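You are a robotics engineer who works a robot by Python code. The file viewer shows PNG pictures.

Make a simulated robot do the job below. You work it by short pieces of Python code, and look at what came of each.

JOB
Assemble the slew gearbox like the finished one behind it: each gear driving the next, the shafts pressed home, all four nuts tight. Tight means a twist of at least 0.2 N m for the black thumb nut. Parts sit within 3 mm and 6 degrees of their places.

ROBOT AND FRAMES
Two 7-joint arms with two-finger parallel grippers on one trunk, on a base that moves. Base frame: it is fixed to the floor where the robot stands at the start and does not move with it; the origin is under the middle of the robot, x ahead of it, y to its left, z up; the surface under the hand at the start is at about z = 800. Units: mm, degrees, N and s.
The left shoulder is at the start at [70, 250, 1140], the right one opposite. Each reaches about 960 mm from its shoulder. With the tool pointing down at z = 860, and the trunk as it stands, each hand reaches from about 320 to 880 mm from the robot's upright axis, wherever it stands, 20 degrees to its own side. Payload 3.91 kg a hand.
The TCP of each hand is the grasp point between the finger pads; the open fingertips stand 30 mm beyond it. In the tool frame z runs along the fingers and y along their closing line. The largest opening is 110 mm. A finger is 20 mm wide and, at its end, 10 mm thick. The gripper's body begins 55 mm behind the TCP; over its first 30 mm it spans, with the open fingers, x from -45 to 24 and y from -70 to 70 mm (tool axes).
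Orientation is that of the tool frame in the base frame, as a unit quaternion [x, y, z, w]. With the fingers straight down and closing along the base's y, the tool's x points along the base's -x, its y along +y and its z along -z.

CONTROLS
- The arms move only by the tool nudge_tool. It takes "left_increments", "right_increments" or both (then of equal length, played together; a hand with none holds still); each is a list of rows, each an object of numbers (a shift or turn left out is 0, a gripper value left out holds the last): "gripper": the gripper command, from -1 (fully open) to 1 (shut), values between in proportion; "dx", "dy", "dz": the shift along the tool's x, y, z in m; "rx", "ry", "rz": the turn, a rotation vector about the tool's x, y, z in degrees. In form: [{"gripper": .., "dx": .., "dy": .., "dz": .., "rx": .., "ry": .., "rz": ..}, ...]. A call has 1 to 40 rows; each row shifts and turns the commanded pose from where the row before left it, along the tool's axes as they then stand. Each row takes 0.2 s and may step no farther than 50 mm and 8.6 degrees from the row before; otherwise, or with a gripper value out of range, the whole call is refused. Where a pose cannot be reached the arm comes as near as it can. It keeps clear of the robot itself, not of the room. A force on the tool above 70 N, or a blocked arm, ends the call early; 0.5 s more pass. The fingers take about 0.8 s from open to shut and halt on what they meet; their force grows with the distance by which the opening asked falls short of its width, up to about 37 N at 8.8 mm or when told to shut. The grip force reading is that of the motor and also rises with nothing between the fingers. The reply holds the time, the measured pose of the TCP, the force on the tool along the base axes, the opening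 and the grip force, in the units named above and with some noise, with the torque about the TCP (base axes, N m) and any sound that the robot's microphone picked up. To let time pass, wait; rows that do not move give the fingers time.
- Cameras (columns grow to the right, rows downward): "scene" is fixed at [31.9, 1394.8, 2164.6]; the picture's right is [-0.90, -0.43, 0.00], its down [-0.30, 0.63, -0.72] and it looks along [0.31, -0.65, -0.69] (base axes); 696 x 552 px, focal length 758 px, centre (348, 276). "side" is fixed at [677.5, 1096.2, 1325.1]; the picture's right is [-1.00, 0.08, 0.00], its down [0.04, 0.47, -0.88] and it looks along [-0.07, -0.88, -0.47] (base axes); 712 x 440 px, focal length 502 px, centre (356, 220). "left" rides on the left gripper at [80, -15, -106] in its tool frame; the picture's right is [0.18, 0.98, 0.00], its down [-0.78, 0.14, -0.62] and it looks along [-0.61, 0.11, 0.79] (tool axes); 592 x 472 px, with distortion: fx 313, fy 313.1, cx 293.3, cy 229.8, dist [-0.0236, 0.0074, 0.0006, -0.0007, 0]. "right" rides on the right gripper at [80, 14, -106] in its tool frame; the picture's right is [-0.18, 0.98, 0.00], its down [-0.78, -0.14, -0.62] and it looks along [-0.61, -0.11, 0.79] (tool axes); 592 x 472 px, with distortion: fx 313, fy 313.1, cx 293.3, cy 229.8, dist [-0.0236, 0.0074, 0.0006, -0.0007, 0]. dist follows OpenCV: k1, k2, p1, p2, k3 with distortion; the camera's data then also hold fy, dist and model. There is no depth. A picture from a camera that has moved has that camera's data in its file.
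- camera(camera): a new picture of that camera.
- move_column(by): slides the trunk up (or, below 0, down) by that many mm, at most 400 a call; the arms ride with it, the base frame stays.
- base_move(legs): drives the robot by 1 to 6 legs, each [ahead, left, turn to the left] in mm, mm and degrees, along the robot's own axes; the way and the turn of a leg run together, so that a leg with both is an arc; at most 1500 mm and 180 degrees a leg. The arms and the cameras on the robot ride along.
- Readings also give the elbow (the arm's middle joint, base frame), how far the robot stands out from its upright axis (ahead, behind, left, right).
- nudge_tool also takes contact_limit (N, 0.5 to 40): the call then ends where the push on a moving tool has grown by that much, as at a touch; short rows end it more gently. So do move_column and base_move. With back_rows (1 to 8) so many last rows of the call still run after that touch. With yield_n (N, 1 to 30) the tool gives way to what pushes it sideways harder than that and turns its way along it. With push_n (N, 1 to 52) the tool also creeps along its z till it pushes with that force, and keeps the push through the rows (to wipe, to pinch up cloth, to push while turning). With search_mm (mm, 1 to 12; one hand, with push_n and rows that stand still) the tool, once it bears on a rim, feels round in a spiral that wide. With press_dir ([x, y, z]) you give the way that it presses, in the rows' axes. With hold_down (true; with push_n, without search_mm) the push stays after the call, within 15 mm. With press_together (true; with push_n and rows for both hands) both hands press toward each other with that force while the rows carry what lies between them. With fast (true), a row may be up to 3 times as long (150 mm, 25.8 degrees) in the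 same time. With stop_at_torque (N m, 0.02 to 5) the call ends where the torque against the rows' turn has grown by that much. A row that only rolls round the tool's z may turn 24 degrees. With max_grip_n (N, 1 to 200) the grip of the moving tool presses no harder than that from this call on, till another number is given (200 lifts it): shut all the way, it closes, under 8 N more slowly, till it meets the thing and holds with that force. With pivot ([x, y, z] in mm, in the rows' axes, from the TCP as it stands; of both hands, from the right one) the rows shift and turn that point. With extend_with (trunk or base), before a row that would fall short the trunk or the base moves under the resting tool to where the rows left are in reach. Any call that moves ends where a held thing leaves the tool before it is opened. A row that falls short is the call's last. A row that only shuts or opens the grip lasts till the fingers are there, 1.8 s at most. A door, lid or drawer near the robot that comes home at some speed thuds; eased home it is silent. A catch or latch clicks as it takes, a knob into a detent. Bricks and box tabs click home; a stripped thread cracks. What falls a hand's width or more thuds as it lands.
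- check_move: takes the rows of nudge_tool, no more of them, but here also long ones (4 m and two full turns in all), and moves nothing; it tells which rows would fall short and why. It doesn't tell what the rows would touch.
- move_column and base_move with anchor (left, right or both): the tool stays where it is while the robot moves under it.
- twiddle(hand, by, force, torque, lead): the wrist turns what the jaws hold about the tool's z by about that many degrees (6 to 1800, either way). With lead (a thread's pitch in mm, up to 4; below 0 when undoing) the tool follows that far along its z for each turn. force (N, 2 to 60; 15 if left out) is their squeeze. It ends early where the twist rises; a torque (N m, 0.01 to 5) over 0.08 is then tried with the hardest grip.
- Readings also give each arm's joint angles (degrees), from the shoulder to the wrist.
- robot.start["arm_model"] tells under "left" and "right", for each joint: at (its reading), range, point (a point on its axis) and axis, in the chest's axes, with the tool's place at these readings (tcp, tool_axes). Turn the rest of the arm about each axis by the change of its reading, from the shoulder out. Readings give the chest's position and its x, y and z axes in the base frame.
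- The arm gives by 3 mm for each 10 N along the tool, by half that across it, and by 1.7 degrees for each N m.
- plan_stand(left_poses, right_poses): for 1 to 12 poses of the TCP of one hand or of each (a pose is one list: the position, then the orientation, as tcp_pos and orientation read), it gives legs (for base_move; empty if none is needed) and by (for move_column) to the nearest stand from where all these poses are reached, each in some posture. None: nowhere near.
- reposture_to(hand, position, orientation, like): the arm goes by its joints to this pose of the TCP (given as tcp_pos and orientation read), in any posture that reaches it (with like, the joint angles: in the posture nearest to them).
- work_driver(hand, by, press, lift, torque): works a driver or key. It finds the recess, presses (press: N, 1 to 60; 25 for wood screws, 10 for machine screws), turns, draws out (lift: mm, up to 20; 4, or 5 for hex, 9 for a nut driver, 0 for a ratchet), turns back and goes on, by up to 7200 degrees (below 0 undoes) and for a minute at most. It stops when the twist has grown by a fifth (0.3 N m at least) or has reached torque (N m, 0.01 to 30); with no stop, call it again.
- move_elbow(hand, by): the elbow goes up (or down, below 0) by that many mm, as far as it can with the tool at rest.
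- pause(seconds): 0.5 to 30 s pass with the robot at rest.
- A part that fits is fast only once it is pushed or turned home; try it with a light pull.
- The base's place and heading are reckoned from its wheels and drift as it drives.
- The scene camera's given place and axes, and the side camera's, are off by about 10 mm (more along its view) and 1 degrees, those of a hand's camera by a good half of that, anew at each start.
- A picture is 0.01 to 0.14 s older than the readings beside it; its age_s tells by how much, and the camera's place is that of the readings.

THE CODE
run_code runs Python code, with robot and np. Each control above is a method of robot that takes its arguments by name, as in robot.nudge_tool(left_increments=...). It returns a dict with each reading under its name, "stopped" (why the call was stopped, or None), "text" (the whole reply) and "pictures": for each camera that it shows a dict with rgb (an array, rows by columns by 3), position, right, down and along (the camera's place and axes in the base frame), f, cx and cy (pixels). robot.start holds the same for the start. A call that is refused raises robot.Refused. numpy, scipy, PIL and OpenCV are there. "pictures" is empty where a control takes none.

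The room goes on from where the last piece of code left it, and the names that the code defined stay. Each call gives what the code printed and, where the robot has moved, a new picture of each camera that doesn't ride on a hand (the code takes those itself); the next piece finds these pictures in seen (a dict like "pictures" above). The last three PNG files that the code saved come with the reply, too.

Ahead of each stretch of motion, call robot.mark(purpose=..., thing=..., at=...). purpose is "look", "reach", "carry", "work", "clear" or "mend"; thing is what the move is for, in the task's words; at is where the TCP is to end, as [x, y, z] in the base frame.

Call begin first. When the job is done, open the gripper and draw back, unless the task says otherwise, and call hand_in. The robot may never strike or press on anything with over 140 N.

Request:
begin()

```text
The code runs in /workdir/runs/start0.
t: 0.0
left_tcp_pos: [515.5, 490.9, 1058.5]
left_orientation: [0.0, 1.0, -0.001, 0.0]
left_force: [-0.3, 0.2, 1.1]
left_torque: [-0.01, -0.04, -0.05]
left_finger_gap: 110.1
left_gripper_force: 0.1
left_joint angles: [65.3, 71.2, -42.2, 102.3, 87.1, -115.1, 27.2]
left_elbow: [202.4, 623.7, 1093.3]
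right_tcp_pos: [543.6, -94.2, 1138.2]
right_orientation: [0.0, 1.0, 0.0, -0.001]
right_force: [0.0, 0.6, 0.0]
right_torque: [-0.03, 0.02, 0.03]
right_finger_gap: 110.1
right_gripper_force: 0.1
right_joint angles: [93.3, 26.5, -65.3, 99.3, -82.4, 115.2, -104.9]
right_elbow: [434.6, -412.3, 1168.7]
trunk travel left (down, up): [-575.0, 365.0]
robot x, y, heading: [2.2, -1.1, 0.1]
stands out: [593.0, 290.0, 704.0, 490.0]
chest position: [3.8, 1.6, 1139.8]
chest axes: [[1.0, 0.0, -0.0037], [0.0, 1.0, -0.0013], [0.0037, 0.0013, 1.0]]
at 0 s; pictures: scene, side
```

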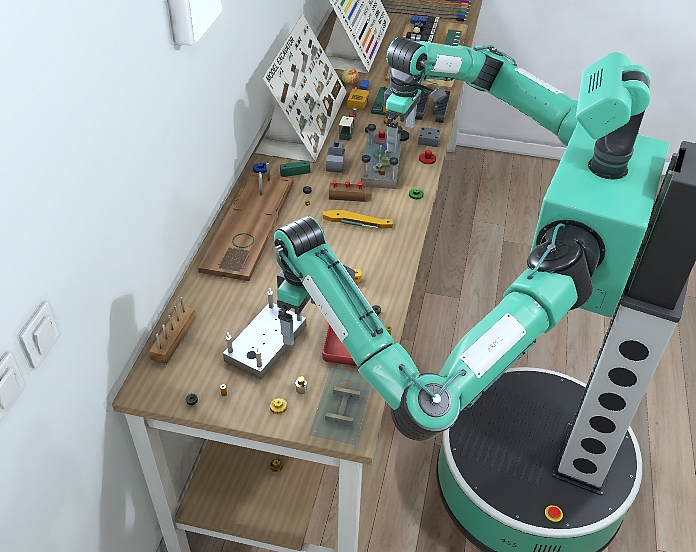

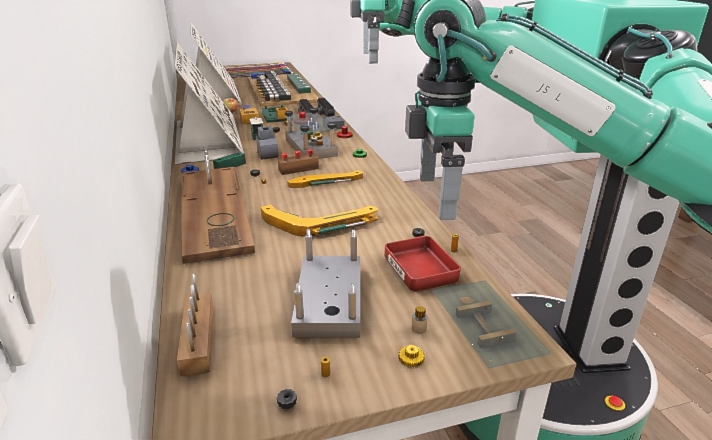

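```python
import numpy as np, cv2, os, json
from PIL import Image
print(robot.start.keys())
print(robot.start['text'])
print({k:(v if k!='rgb' else v.shape) for k,v in robot.start['pictures']['scene'].items()})
P={}
for c in ['scene','side','left','right']:
    r=robot.camera(camera=c)
    P[c]=r['pictures'][c]
    print(c,{k:(v if k!='rgb' else v.shape) for k,v in P[c].items()})
def save(img,name,scale=1,box=None):
    im=Image.fromarray(img)
    if box is not None: im=im.crop(box)
    if scale!=1: im=im.resize((int(im.width*scale),int(im.height*scale)),Image.LANCZOS)
    im.save(name)
save(P['left']['rgb'],'l0.png',2)
save(P['right']['rgb'],'r0.png',2)
save(P['side']['rgb'],'s0.png',2)
print(robot.start['arm_model'])
```

```text
dict_keys(['stopped', 'text', 't', 'left_tcp_pos', 'left_orientation', 'left_force', 'left_torque', 'left_finger_gap', 'left_gripper_force', 'left_joint angles', 'left_elbow', 'right_tcp_pos', 'right_orientation', 'right_force', 'right_torque', 'right_finger_gap', 'right_gripper_force', 'right_joint angles', 'right_elbow', 'trunk travel left (down, up)', 'robot x, y, heading', 'stands out', 'chest position', 'chest axes', 'pictures', 'arm_model'])
t: 0.0
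left_tcp_pos: [515.5, 490.9, 1058.5]
left_orientation: [0.0, 1.0, -0.001, 0.0]
left_force: [-0.3, 0.2, 1.1]
left_torque: [-0.01, -0.04, -0.05]
left_finger_gap: 110.1
left_gripper_force: 0.1
left_joint angles: [65.3, 71.2, -42.2, 102.3, 87.1, -115.1, 27.2]
left_elbow: [202.4, 623.7, 1093.3]
right_tcp_pos: [543.6, -94.2, 1138.2]
right_orientation: [0.0, 1.0, 0.0, -0.001]
right_force: [0.0, 0.6, 0.0]
right_torque: [-0.03, 0.02, 0.03]
right_finger_gap: 110.1
right_gripper_force: 0.1
right_joint angles: [93.3, 26.5, -65.3, 99.3, -82.4, 115.2, -104.9]
right_elbow: [434.6, -412.3, 1168.7]
trunk travel left (down, up): [-575.0, 365.0]
robot x, y, heading: [2.2, -1.1, 0.1]
stands out: [593.0, 290.0, 704.0, 490.0]
chest position: [3.8, 1.6, 1139.8]
chest axes: [[1.0, 0.0, -0.0037], [0.0, 1.0, -0.0013], [0.0037, 0.0013, 1.0]]
{'position': array([  31.9, 1394.8, 2164.6]), 'right': array([-0.9038, -0.428 ,  0.    ]), 'down': array([-0.2974,  0.6281, -0.7191]), 'along': array([ 0.3078, -0.6499, -0.6949]), 'f': 758.3, 'cx': 348.0, 'cy': 276.0, 'age_s': 0.064, 'rgb': (552, 696, 3)}
scene {'position': array([  31.9, 1394.8, 2164.6]), 'right': array([-0.9038, -0.428 ,  0.    ]), 'down': array([-0.2974,  0.6281, -0.7191]), 'along': array([ 0.3078, -0.6499, -0.6949]), 'f': 758.3, 'cx': 348.0, 'cy': 276.0, 'age_s': 0.064, 'rgb': (552, 696, 3)}
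side {'position': array([ 677.5, 1096.2, 1325.1]), 'right': array([-0.9968,  0.08  ,  0.    ]), 'down': array([ 0.0379,  0.472 , -0.8808]), 'along': array([-0.0705, -0.878 , -0.4735]), 'f': 502.1, 'cx': 356.0, 'cy': 220.0, 'age_s': 0.053, 'rgb': (440, 712, 3)}
left {'position': array([ 436.7,  475.9, 1164.5]), 'right': array([-1.783e-01,  9.840e-01, -7.000e-04]), 'down': array([0.7763, 0.1411, 0.6144]), 'along': array([ 0.6046,  0.109 , -0.789 ]), 'f': 313.0, 'cx': 293.3, 'cy': 229.8, 'fy': 313.1, 'dist': array([-0.0236,  0.0074,  0.0006, -0.0007,  0.    ]), 'model': 'radial', 'age_s': 0.018, 'rgb': (472, 592, 3)}
right {'position': array([ 464.8,  -80.2, 1244. ]), 'right': array([ 0.1776,  0.9841, -0.0015]), 'down': array([ 0.7765, -0.1392,  0.6144]), 'along': array([ 0.6045, -0.1102, -0.7889]), 'f': 313.0, 'cx': 293.3, 'cy': 229.8, 'fy': 313.1, 'dist': array([-0.0236,  0.0074,  0.0006, -0.0007,  0.    ]), 'model': 'radial', 'age_s': 0.029, 'rgb': (472, 592, 3)}
{'left': {'at': [65.3, 71.22, -42.22, 102.35, 87.09, -115.12, 27.19], 'range': [[-66.0, 170.0], [-23.0, 147.0], [-147.0, 147.0], [2.0, 144.0], [-164.0, 164.0], [-115.0, 115.0], [-172.0, 172.0]], 'point': [[65.8, 172.9, 0.8], [65.8, 248.5, 0.9], [100.9, 362.2, -15.0], [200.7, 623.0, -43.8], [305.3, 591.5, 6.1], [507.2, 487.2, 114.0], [507.6, 487.3, 59.0]], 'axis': [[0.0, -1.0, -0.0013], [0.4145, -0.0012, 0.91], [-0.293, -0.9469, 0.1323], [0.3596, -0.2373, -0.9024], [-0.8028, 0.4143, -0.4288], [-0.4568, -0.8896, -0.0043], [-0.0063, -0.0017, 1.0]], 'slides': [False, False, False, False, False, False, False], 'tcp': [508.4, 487.5, -76.0], 'tool_axes': [[-1.0, -0.0001, -0.0063], [-0.0001, 1.0, 0.0017], [0.0063, 0.0017, -1.0]]}, 'right': {'at': [93.34, 26.51, -65.28, 99.27, -82.38, 115.22, -104.9], 'range': [[-66.0, 170.0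], [-23.0, 147.0], [-147.0, 147.0], [2.0, 144.0], [-164.0, 164.0], [-115.0, 115.0], [-172.0, 172.0]], 'point': [[65.8, -175.9, 0.4], [65.8, -251.5, 0.3], [172.9, -305.0, 6.8], [430.6, -413.8, 31.1], [476.7, -316.5, 84.4], [534.5, -96.8, 192.3], [534.9, -96.7, 137.3]], 'axis': [[0.0, -1.0, -0.0013], [0.0619, 0.0013, -0.9981], [0.8932, -0.4464, 0.0548], [-0.2426, -0.3754, 0.8946], [0.2299, 0.8736, 0.429], [-0.9663, 0.2572, -0.0058], [0.0064, 0.0015, -1.0]], 'slides': [False, False, False, False, False, False, False], 'tcp': [535.7, -96.5, 2.3], 'tool_axes': [[-1.0, 0.0001, -0.0064], [0.0001, 1.0, 0.0015], [0.0064, 0.0015, -1.0]]}}
at 0 s; pictures: l0.png, r0.png, s0.png
```

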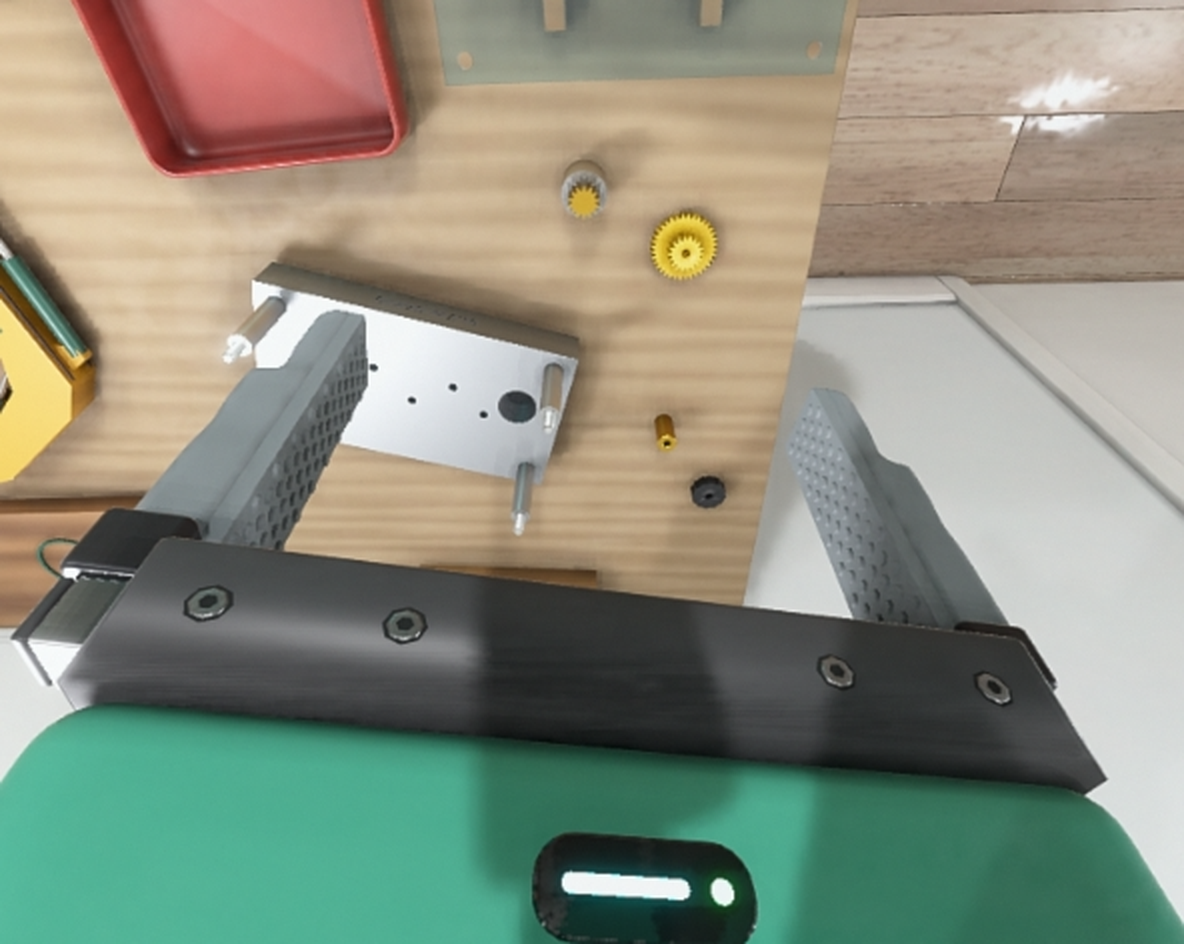

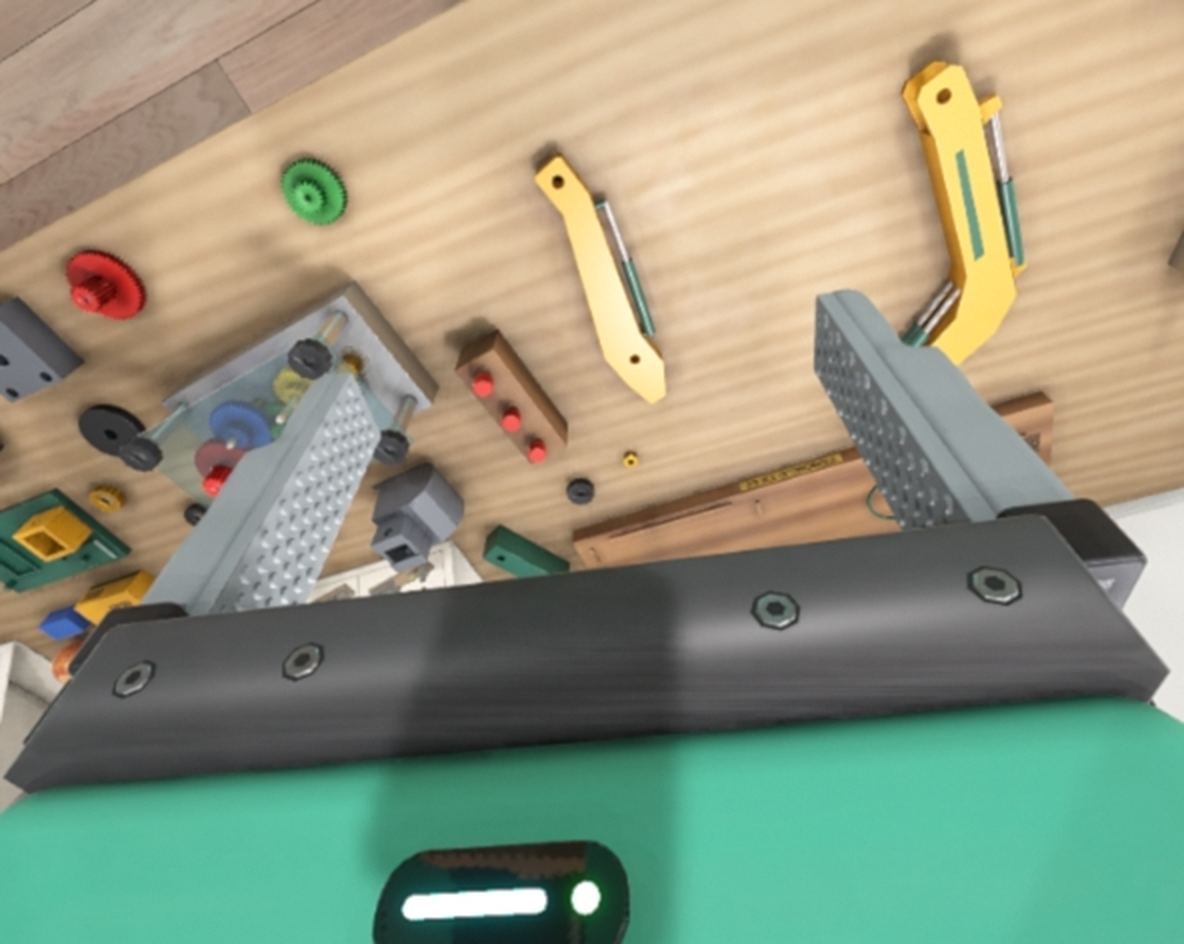

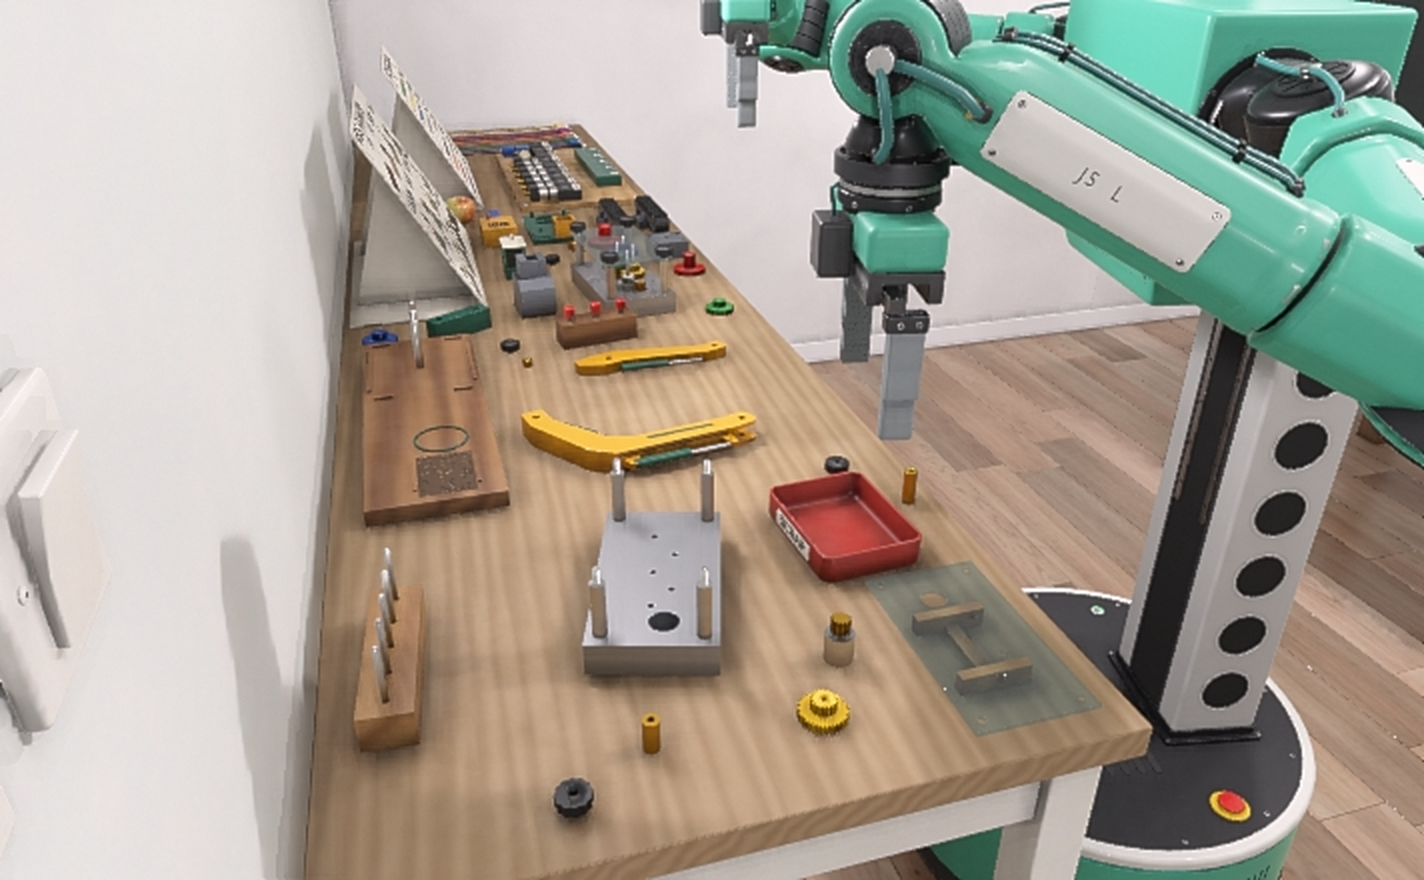

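```python
def avgpic(c,n=6):
    acc=None
    for i in range(n):
        p=robot.camera(camera=c)['pictures'][c]
        acc=p['rgb'].astype(float) if acc is None else acc+p['rgb']
    p=dict(p); p['rgb']=np.clip(acc/n+0.5,0,255).astype(np.uint8)
    return p
P0={c:avgpic(c) for c in ['scene','side','left','right']}
save(P0['scene']['rgb'],'a.png',6,(240,40,470,240))
save(P0['side']['rgb'],'b.png',6,(170,70,400,200))
save(P0['right']['rgb'],'c.png',5,(0,60,330,320))
```

```text
at 0 s; pictures: a.png, b.png, c.png
```

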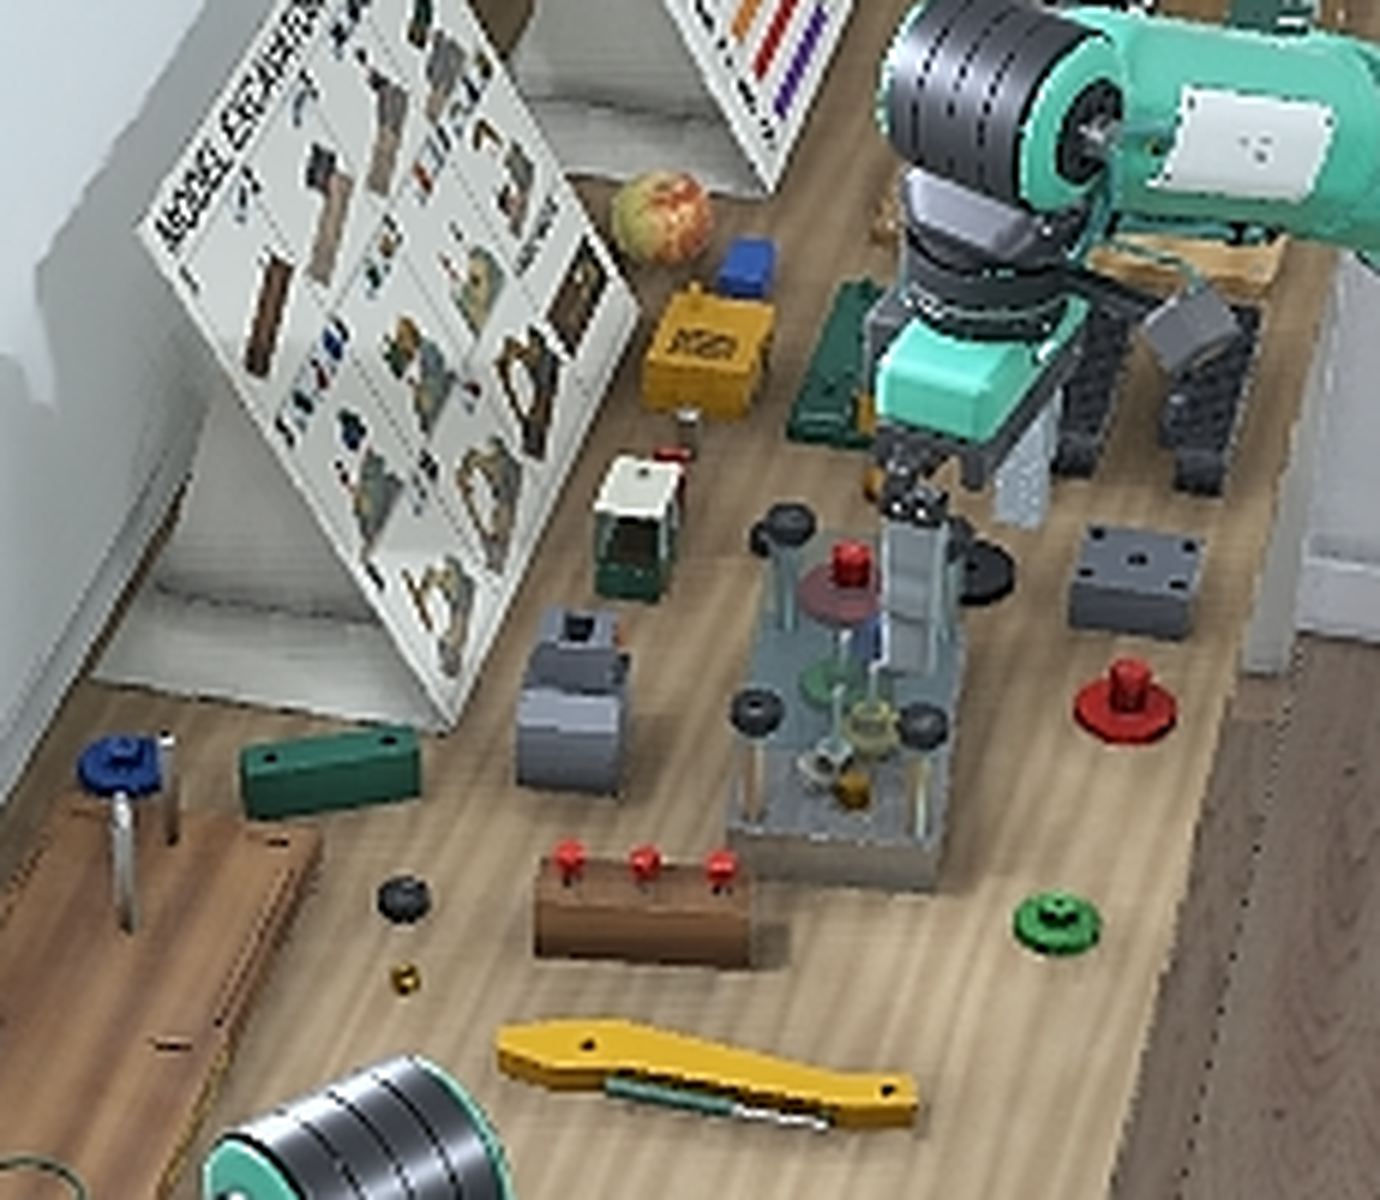

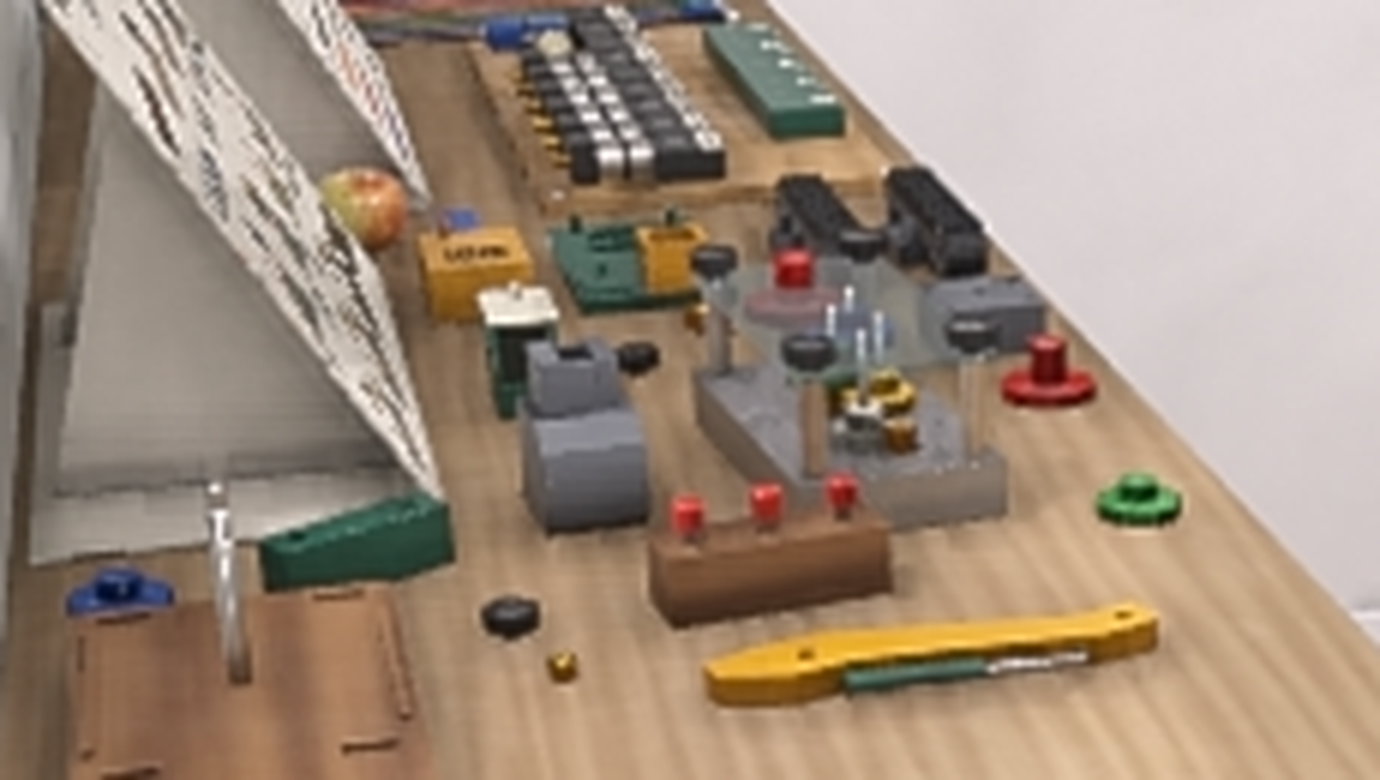

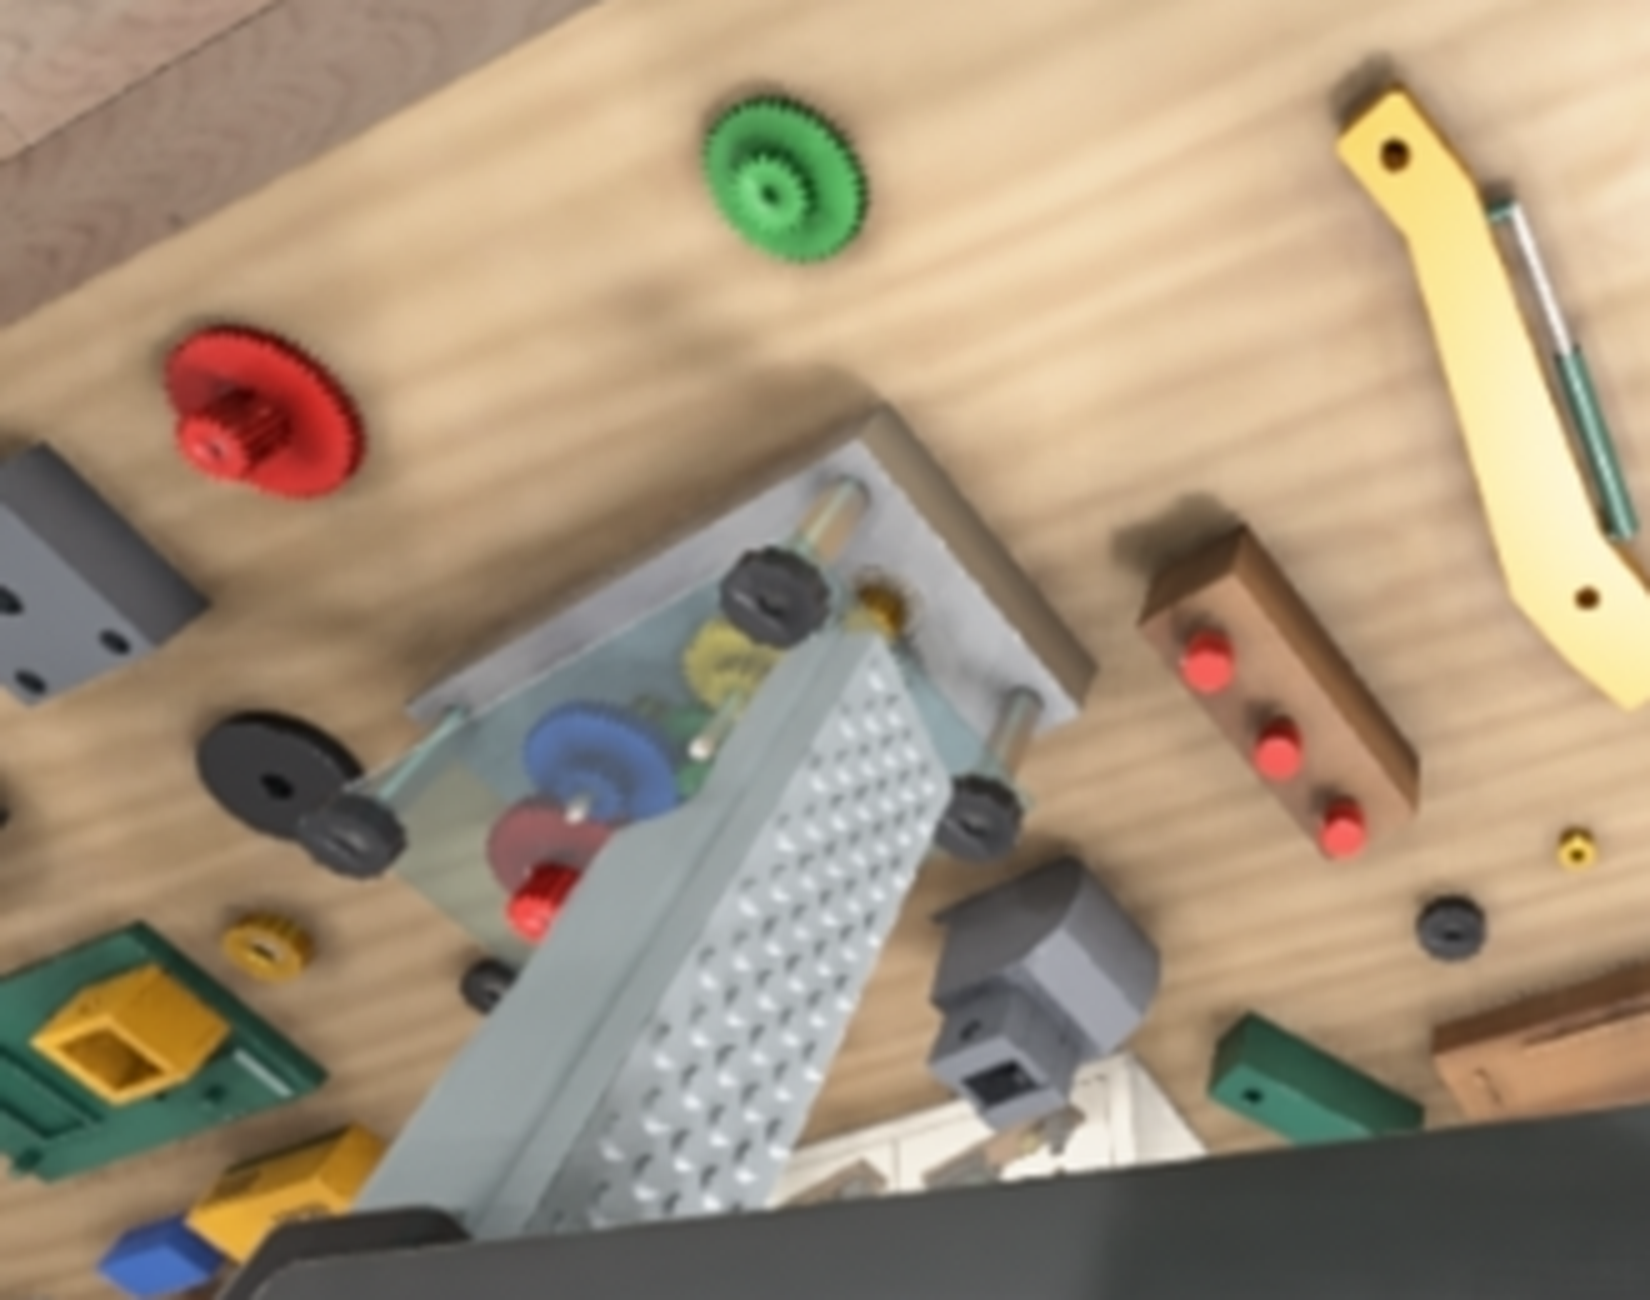

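```python
save(P0['scene']['rgb'],'a.png',5,(110,240,420,500))
save(P0['side']['rgb'],'b.png',4,(160,200,580,440))
save(P0['left']['rgb'],'c.png',5,(90,0,430,310))
```

```text
at 0 s; pictures: a.png, b.png, c.png
```

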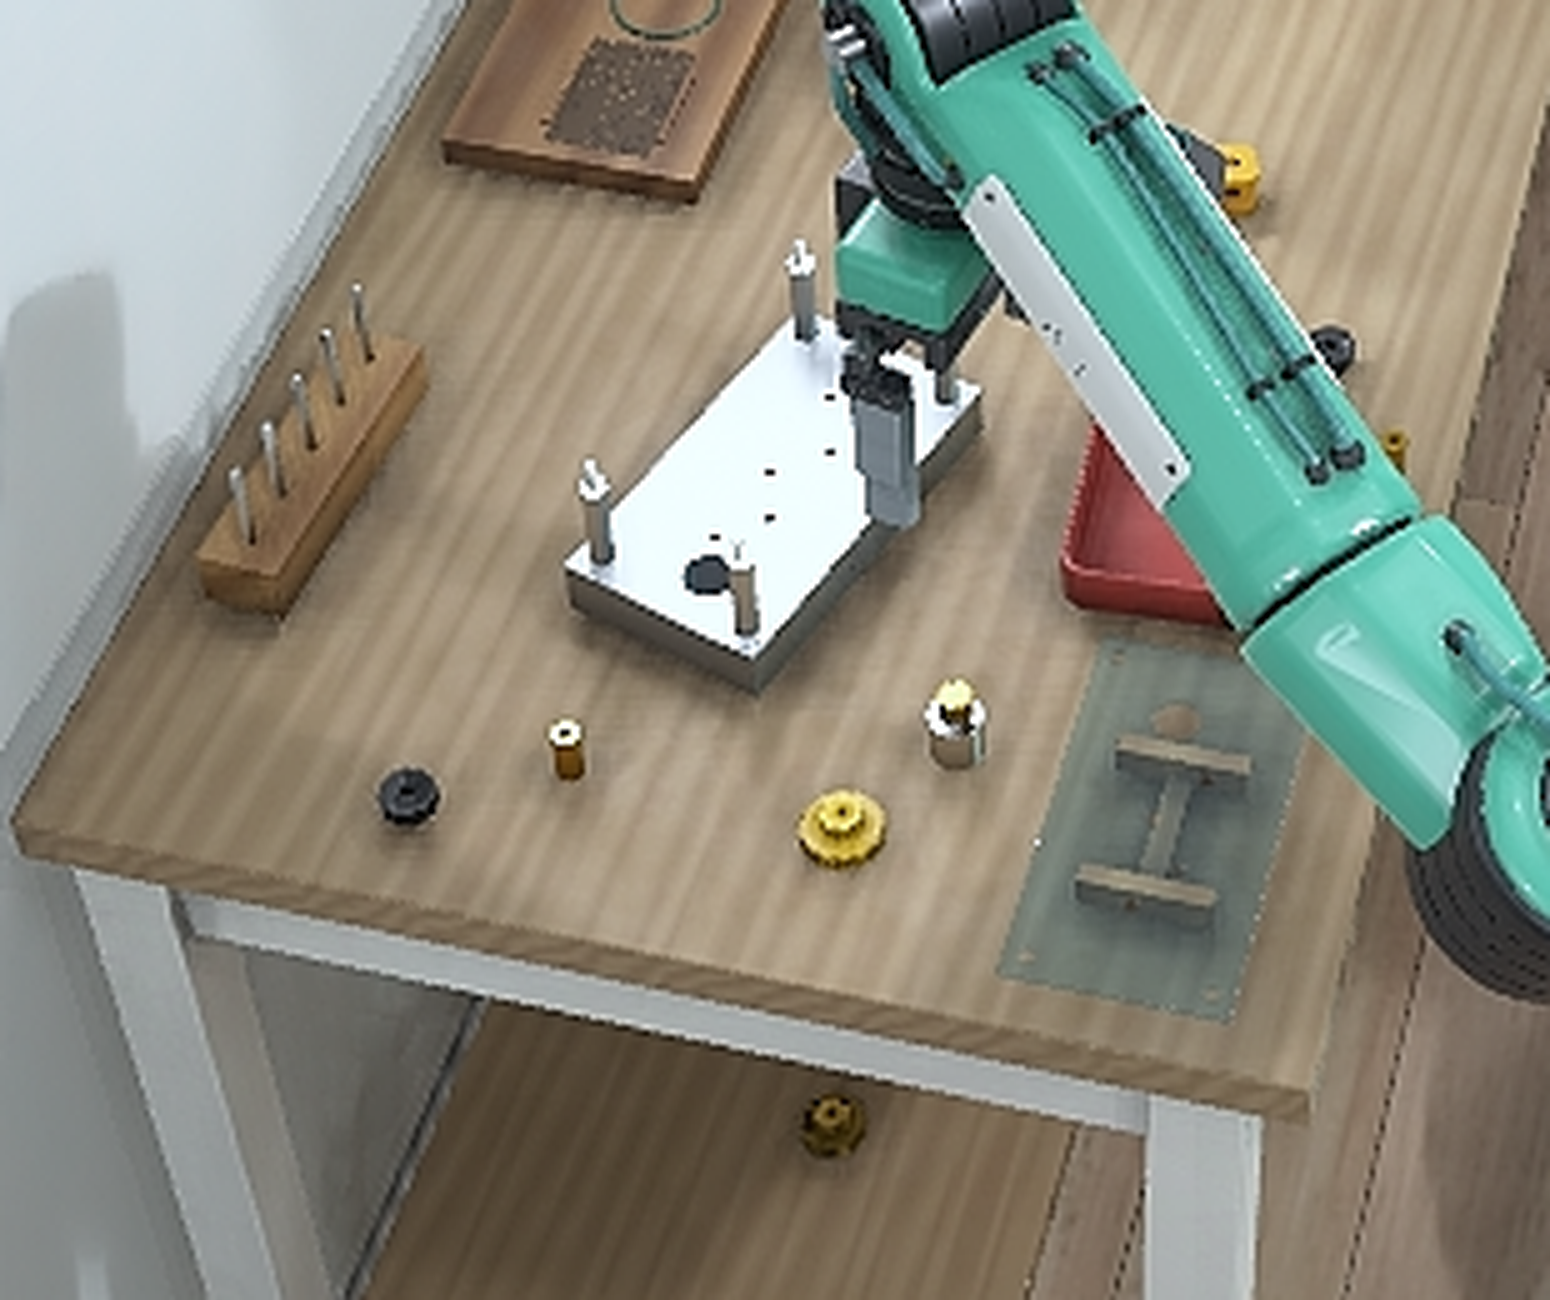

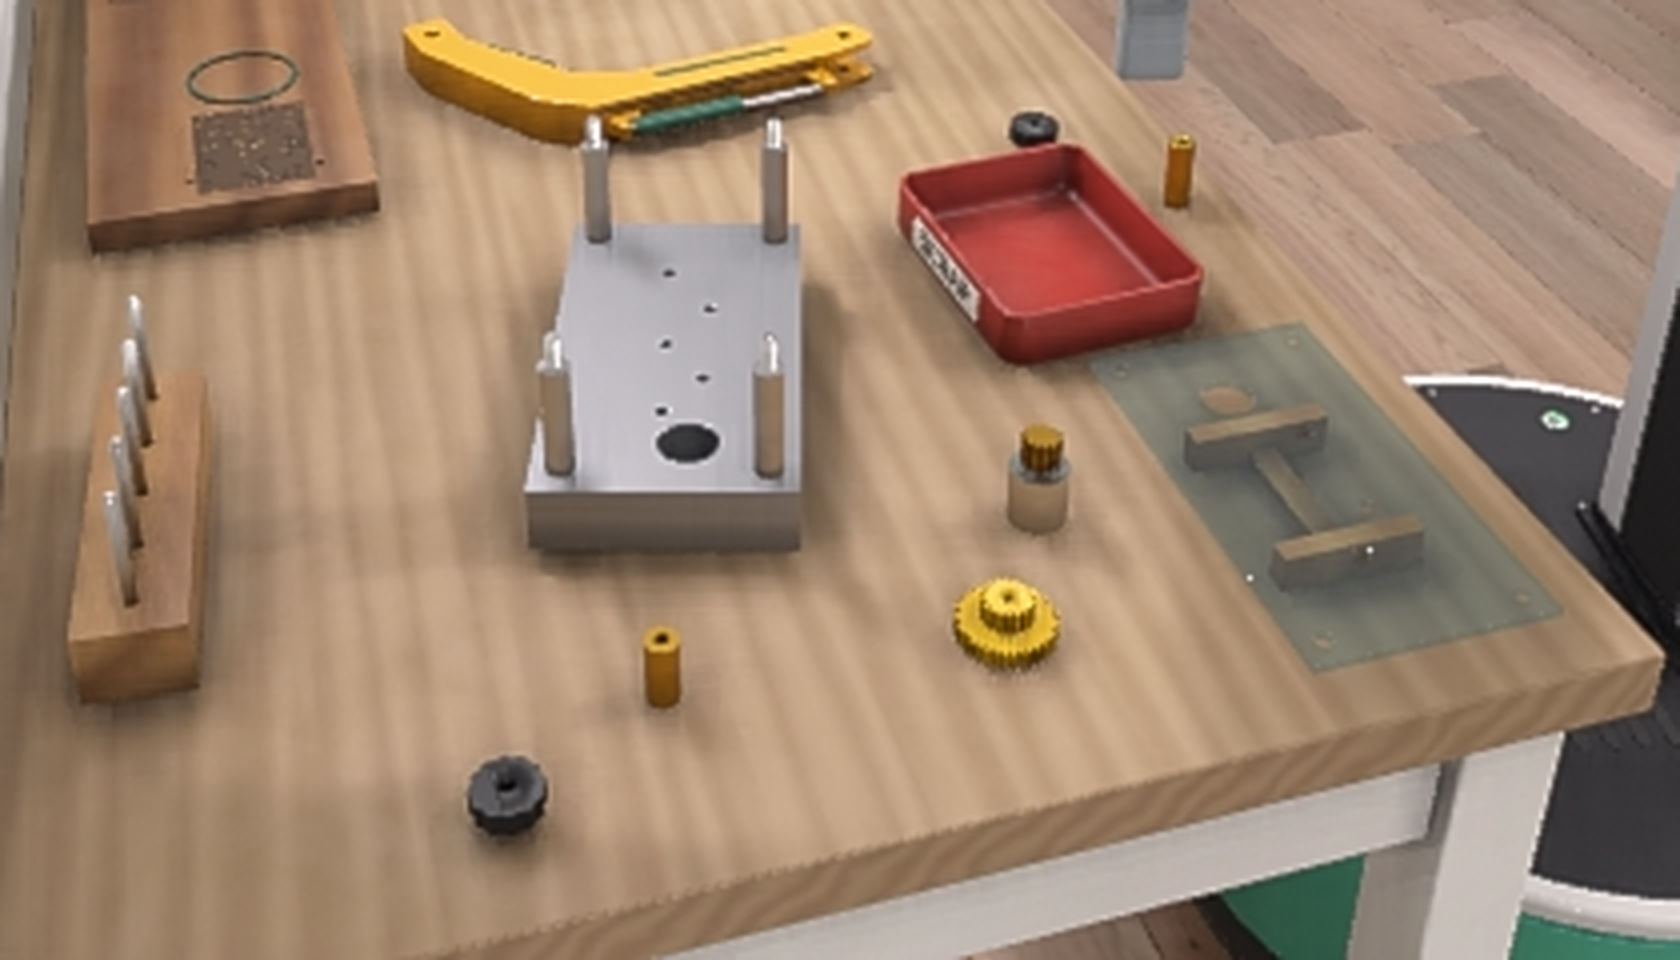

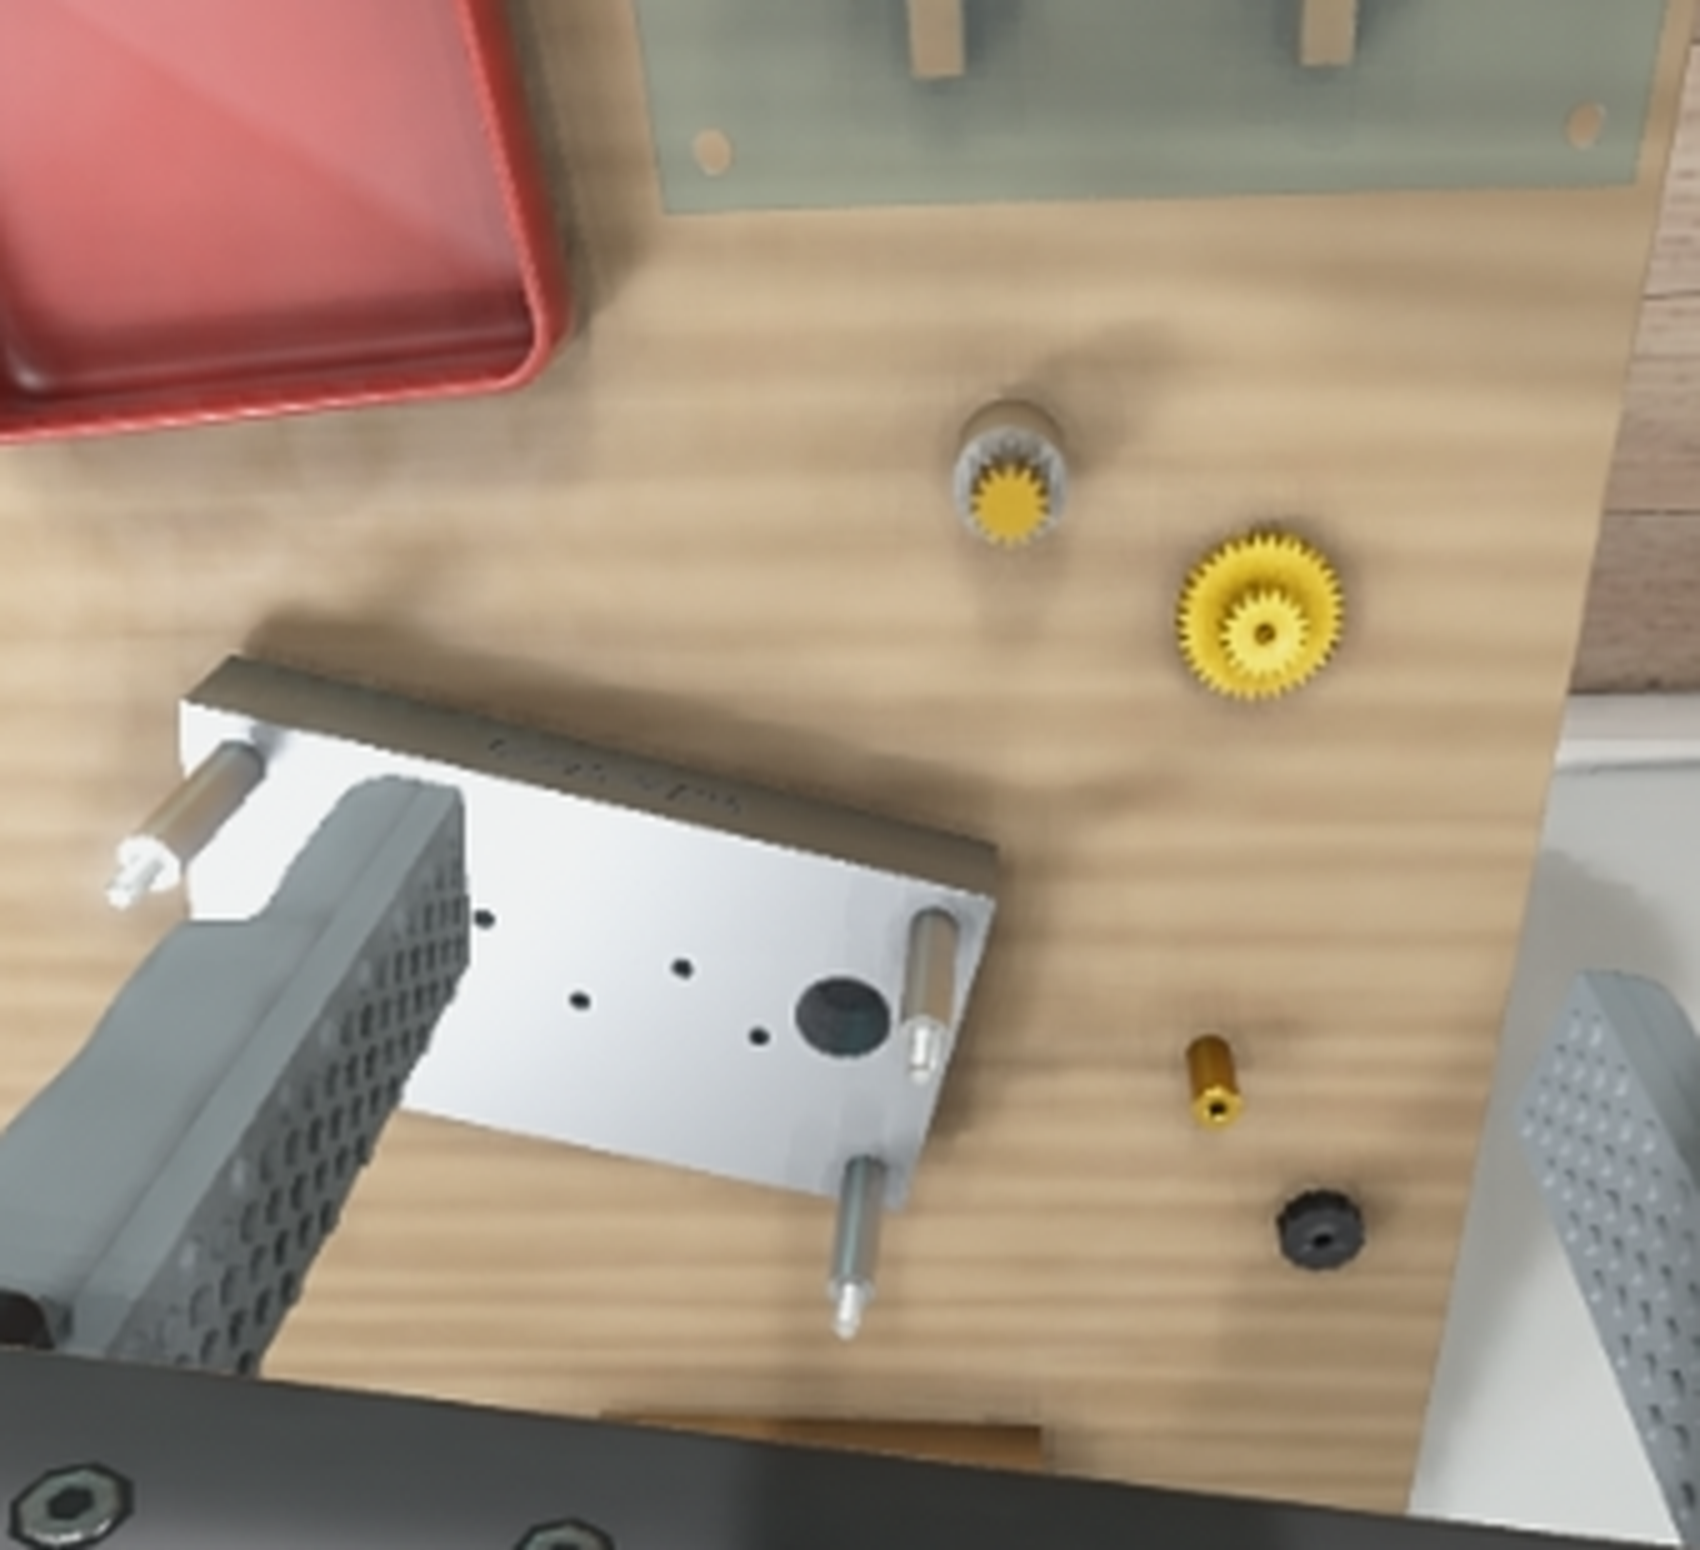

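```python
from scipy.spatial.transform import Rotation as Rot
from scipy.optimize import least_squares
def camR(p): return np.array([p['right'],p['down'],p['along']],float)  # rows
def Kd(p):
    K=np.array([[p['f'],0,p['cx']],[0,p.get('fy',p['f']),p['cy']],[0,0,1.]])
    d=np.array(p.get('dist',[0,0,0,0,0]),float)
    return K,d
def ray(p,uv):
    K,d=Kd(p)
    n=cv2.undistortPoints(np.array([[uv]],float),K,d)[0,0]
    v=camR(p).T@np.array([n[0],n[1],1.])
    return np.array(p['position'],float),v/np.linalg.norm(v)
def onz(p,uv,z):
    o,v=ray(p,uv); return o+v*(z-o[2])/v[2]
def proj(p,X):
    X=np.atleast_2d(np.array(X,float))
    K,d=Kd(p)
    c=(X-np.array(p['position']))@camR(p).T
    x=c[:,0]/c[:,2]; y=c[:,1]/c[:,2]; r2=x*x+y*y
    rad=1+d[0]*r2+d[1]*r2*r2+d[4]*r2**3
    xd=x*rad+2*d[2]*x*y+d[3]*(r2+2*x*x); yd=y*rad+d[2]*(r2+2*y*y)+2*d[3]*x*y
    return np.stack([K[0,0]*xd+K[0,2],K[1,1]*yd+K[1,2]],1)
def tri(obs):
    A=np.zeros((3,3));b=np.zeros(3)
    for p,uv in obs:
        o,v=ray(p,uv); M=np.eye(3)-np.outer(v,v); A+=M; b+=M@o
    X=np.linalg.solve(A,b)
    return X,[np.round(proj(p,X)[0]-uv,1) for p,uv in obs]
np.set_printoptions(precision=2,suppress=True,linewidth=160)
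sc,sd,L0,R0=P0['scene'],P0['side'],P0['left'],P0['right']
def A(x,y): return (110+x/5-0.5,240+y/5-0.5)
def B(x,y): return (160+x/4-0.5,200+y/4-0.5)
def C(x,y): return (90+x/5-0.5,y/5-0.5)
items={
'yellowtop':[(sc,A(841,810)),(sd,B(1007,597)),(L0,C(1265,633))],
'motortop':[(sc,A(955,693)),(sd,B(1042,436)),(L0,C(1010,507))],
'sp1top':[(sc,A(565,733)),(sd,B(661,638)),(L0,C(1217,1108))],
'nut1':[(sc,A(408,790)),(sd,B(507,785)),(L0,C(1322,1239))],
'h1':[(sc,A(715,537)),(sd,B(661,411)),(L0,C(759,1036))],
'h2':[(sc,A(769,517)),(sd,B(702,378)),(L0,C(682,968))],
'h3':[(sc,A(769,471)),(sd,B(665,344)),(L0,C(580,1000))],
'h4':[(sc,A(830,452)),(sd,B(710,309)),(L0,C(484,918))],
'h5':[(sc,A(829,397)),(sd,B(669,273))],
'mh':[(sc,A(708,574)),(sd,B(688,443)),(L0,C(843,1017))],
}
for k,o in items.items():
    X,r=tri(o); print(k,X,r)
for k,uv in {'green':(415.5,193),'red':(427.5,157),'blue':(260,166),'nutA':(307,189),'sp small':(307,203),'nutB':(376,309),'sp2':(388.5,330),'rack0':(160,348),'rack4':(183,311),'cover':(343,404),'model':(381,160),'nutC':(368,130),'corner1':(113,404),'corner2':(371,459),'edge':(460,95)}.items():
    print(k,onz(sc,uv,810))
for z in [200,250,300,350,400]: print(onz(sc,(276,465),z))
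save(P0['scene']['rgb'],'a.png',5,(110,400,420,552))
save(P0['scene']['rgb'],'b.png',6,(300,0,520,160))
```

```text
yellowtop [565.16 560.1  825.7 ] [array([12.5,  4.2]), array([-6.7, -0.6]), array([ 3.8, 18.6])]
motortop [541.51 499.03 850.31] [array([12.1,  3.9]), array([-5.9, -1.7]), array([ 6. , 21.1])]
sp1top [691.54 579.63 829.8 ] [array([12.6,  4.8]), array([-9.2,  2. ]), array([ 1.8, 13.7])]
nut1 [744.06 627.16 814.69] [array([12.6,  5.2]), array([-10.6,   2.8]), array([ 1. , 11.9])]
h1 [687.93 455.7  832.93] [array([12.2,  4.4]), array([-7.7,  0.9]), array([ 3. , 14.3])]
h2 [670.42 435.68 834.27] [array([12.3,  4.5]), array([-7.3,  0.3]), array([ 3.6, 15.4])]
h3 [684.96 410.24 833.46] [array([12.2,  4.4]), array([-7.2,  0.4]), array([ 3.8, 14.9])]
h4 [664.3 388.2 835.3] [array([12.3,  4.1]), array([-6.6,  0.1]), array([ 5. , 16.2])]
h5 [678.68 406.21 879.3 ] [array([2.1, 5.6]), array([-5.4, -6.5])]
mh [678.33 476.88 833.52] [array([12.6,  4.7]), array([-8.1,  0.7]), array([ 3. , 14.9])]
green [ 603.25 -268.79  810.  ]
red [ 636.33 -451.53  810.  ]
blue [1077.41 -190.9   810.  ]
nutA [ 896.31 -150.97  810.  ]
sp small [866.08 -93.06 810.  ]
nutB [519.66 204.02 810.  ]
sp2 [464.64 254.58 810.  ]
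rack0 [925.82 535.46 810.  ]
rack4 [944.9  412.87 810.  ]
cover [469.27 496.93 810.  ]
model [ 759.03 -376.01  810.  ]
nutC [ 862.56 -509.17  810.  ]
corner1 [924.18 712.36 810.  ]
corner2 [357.3  597.27 810.  ]
edge [ 666.92 -839.42  810.  ]
[749.95 377.33 200.  ]
[731.68 403.23 250.  ]
[713.4  429.12 300.  ]
[695.13 455.02 350.  ]
[676.85 480.91 400.  ]
at 0 s; pictures: a.png, b.png
```

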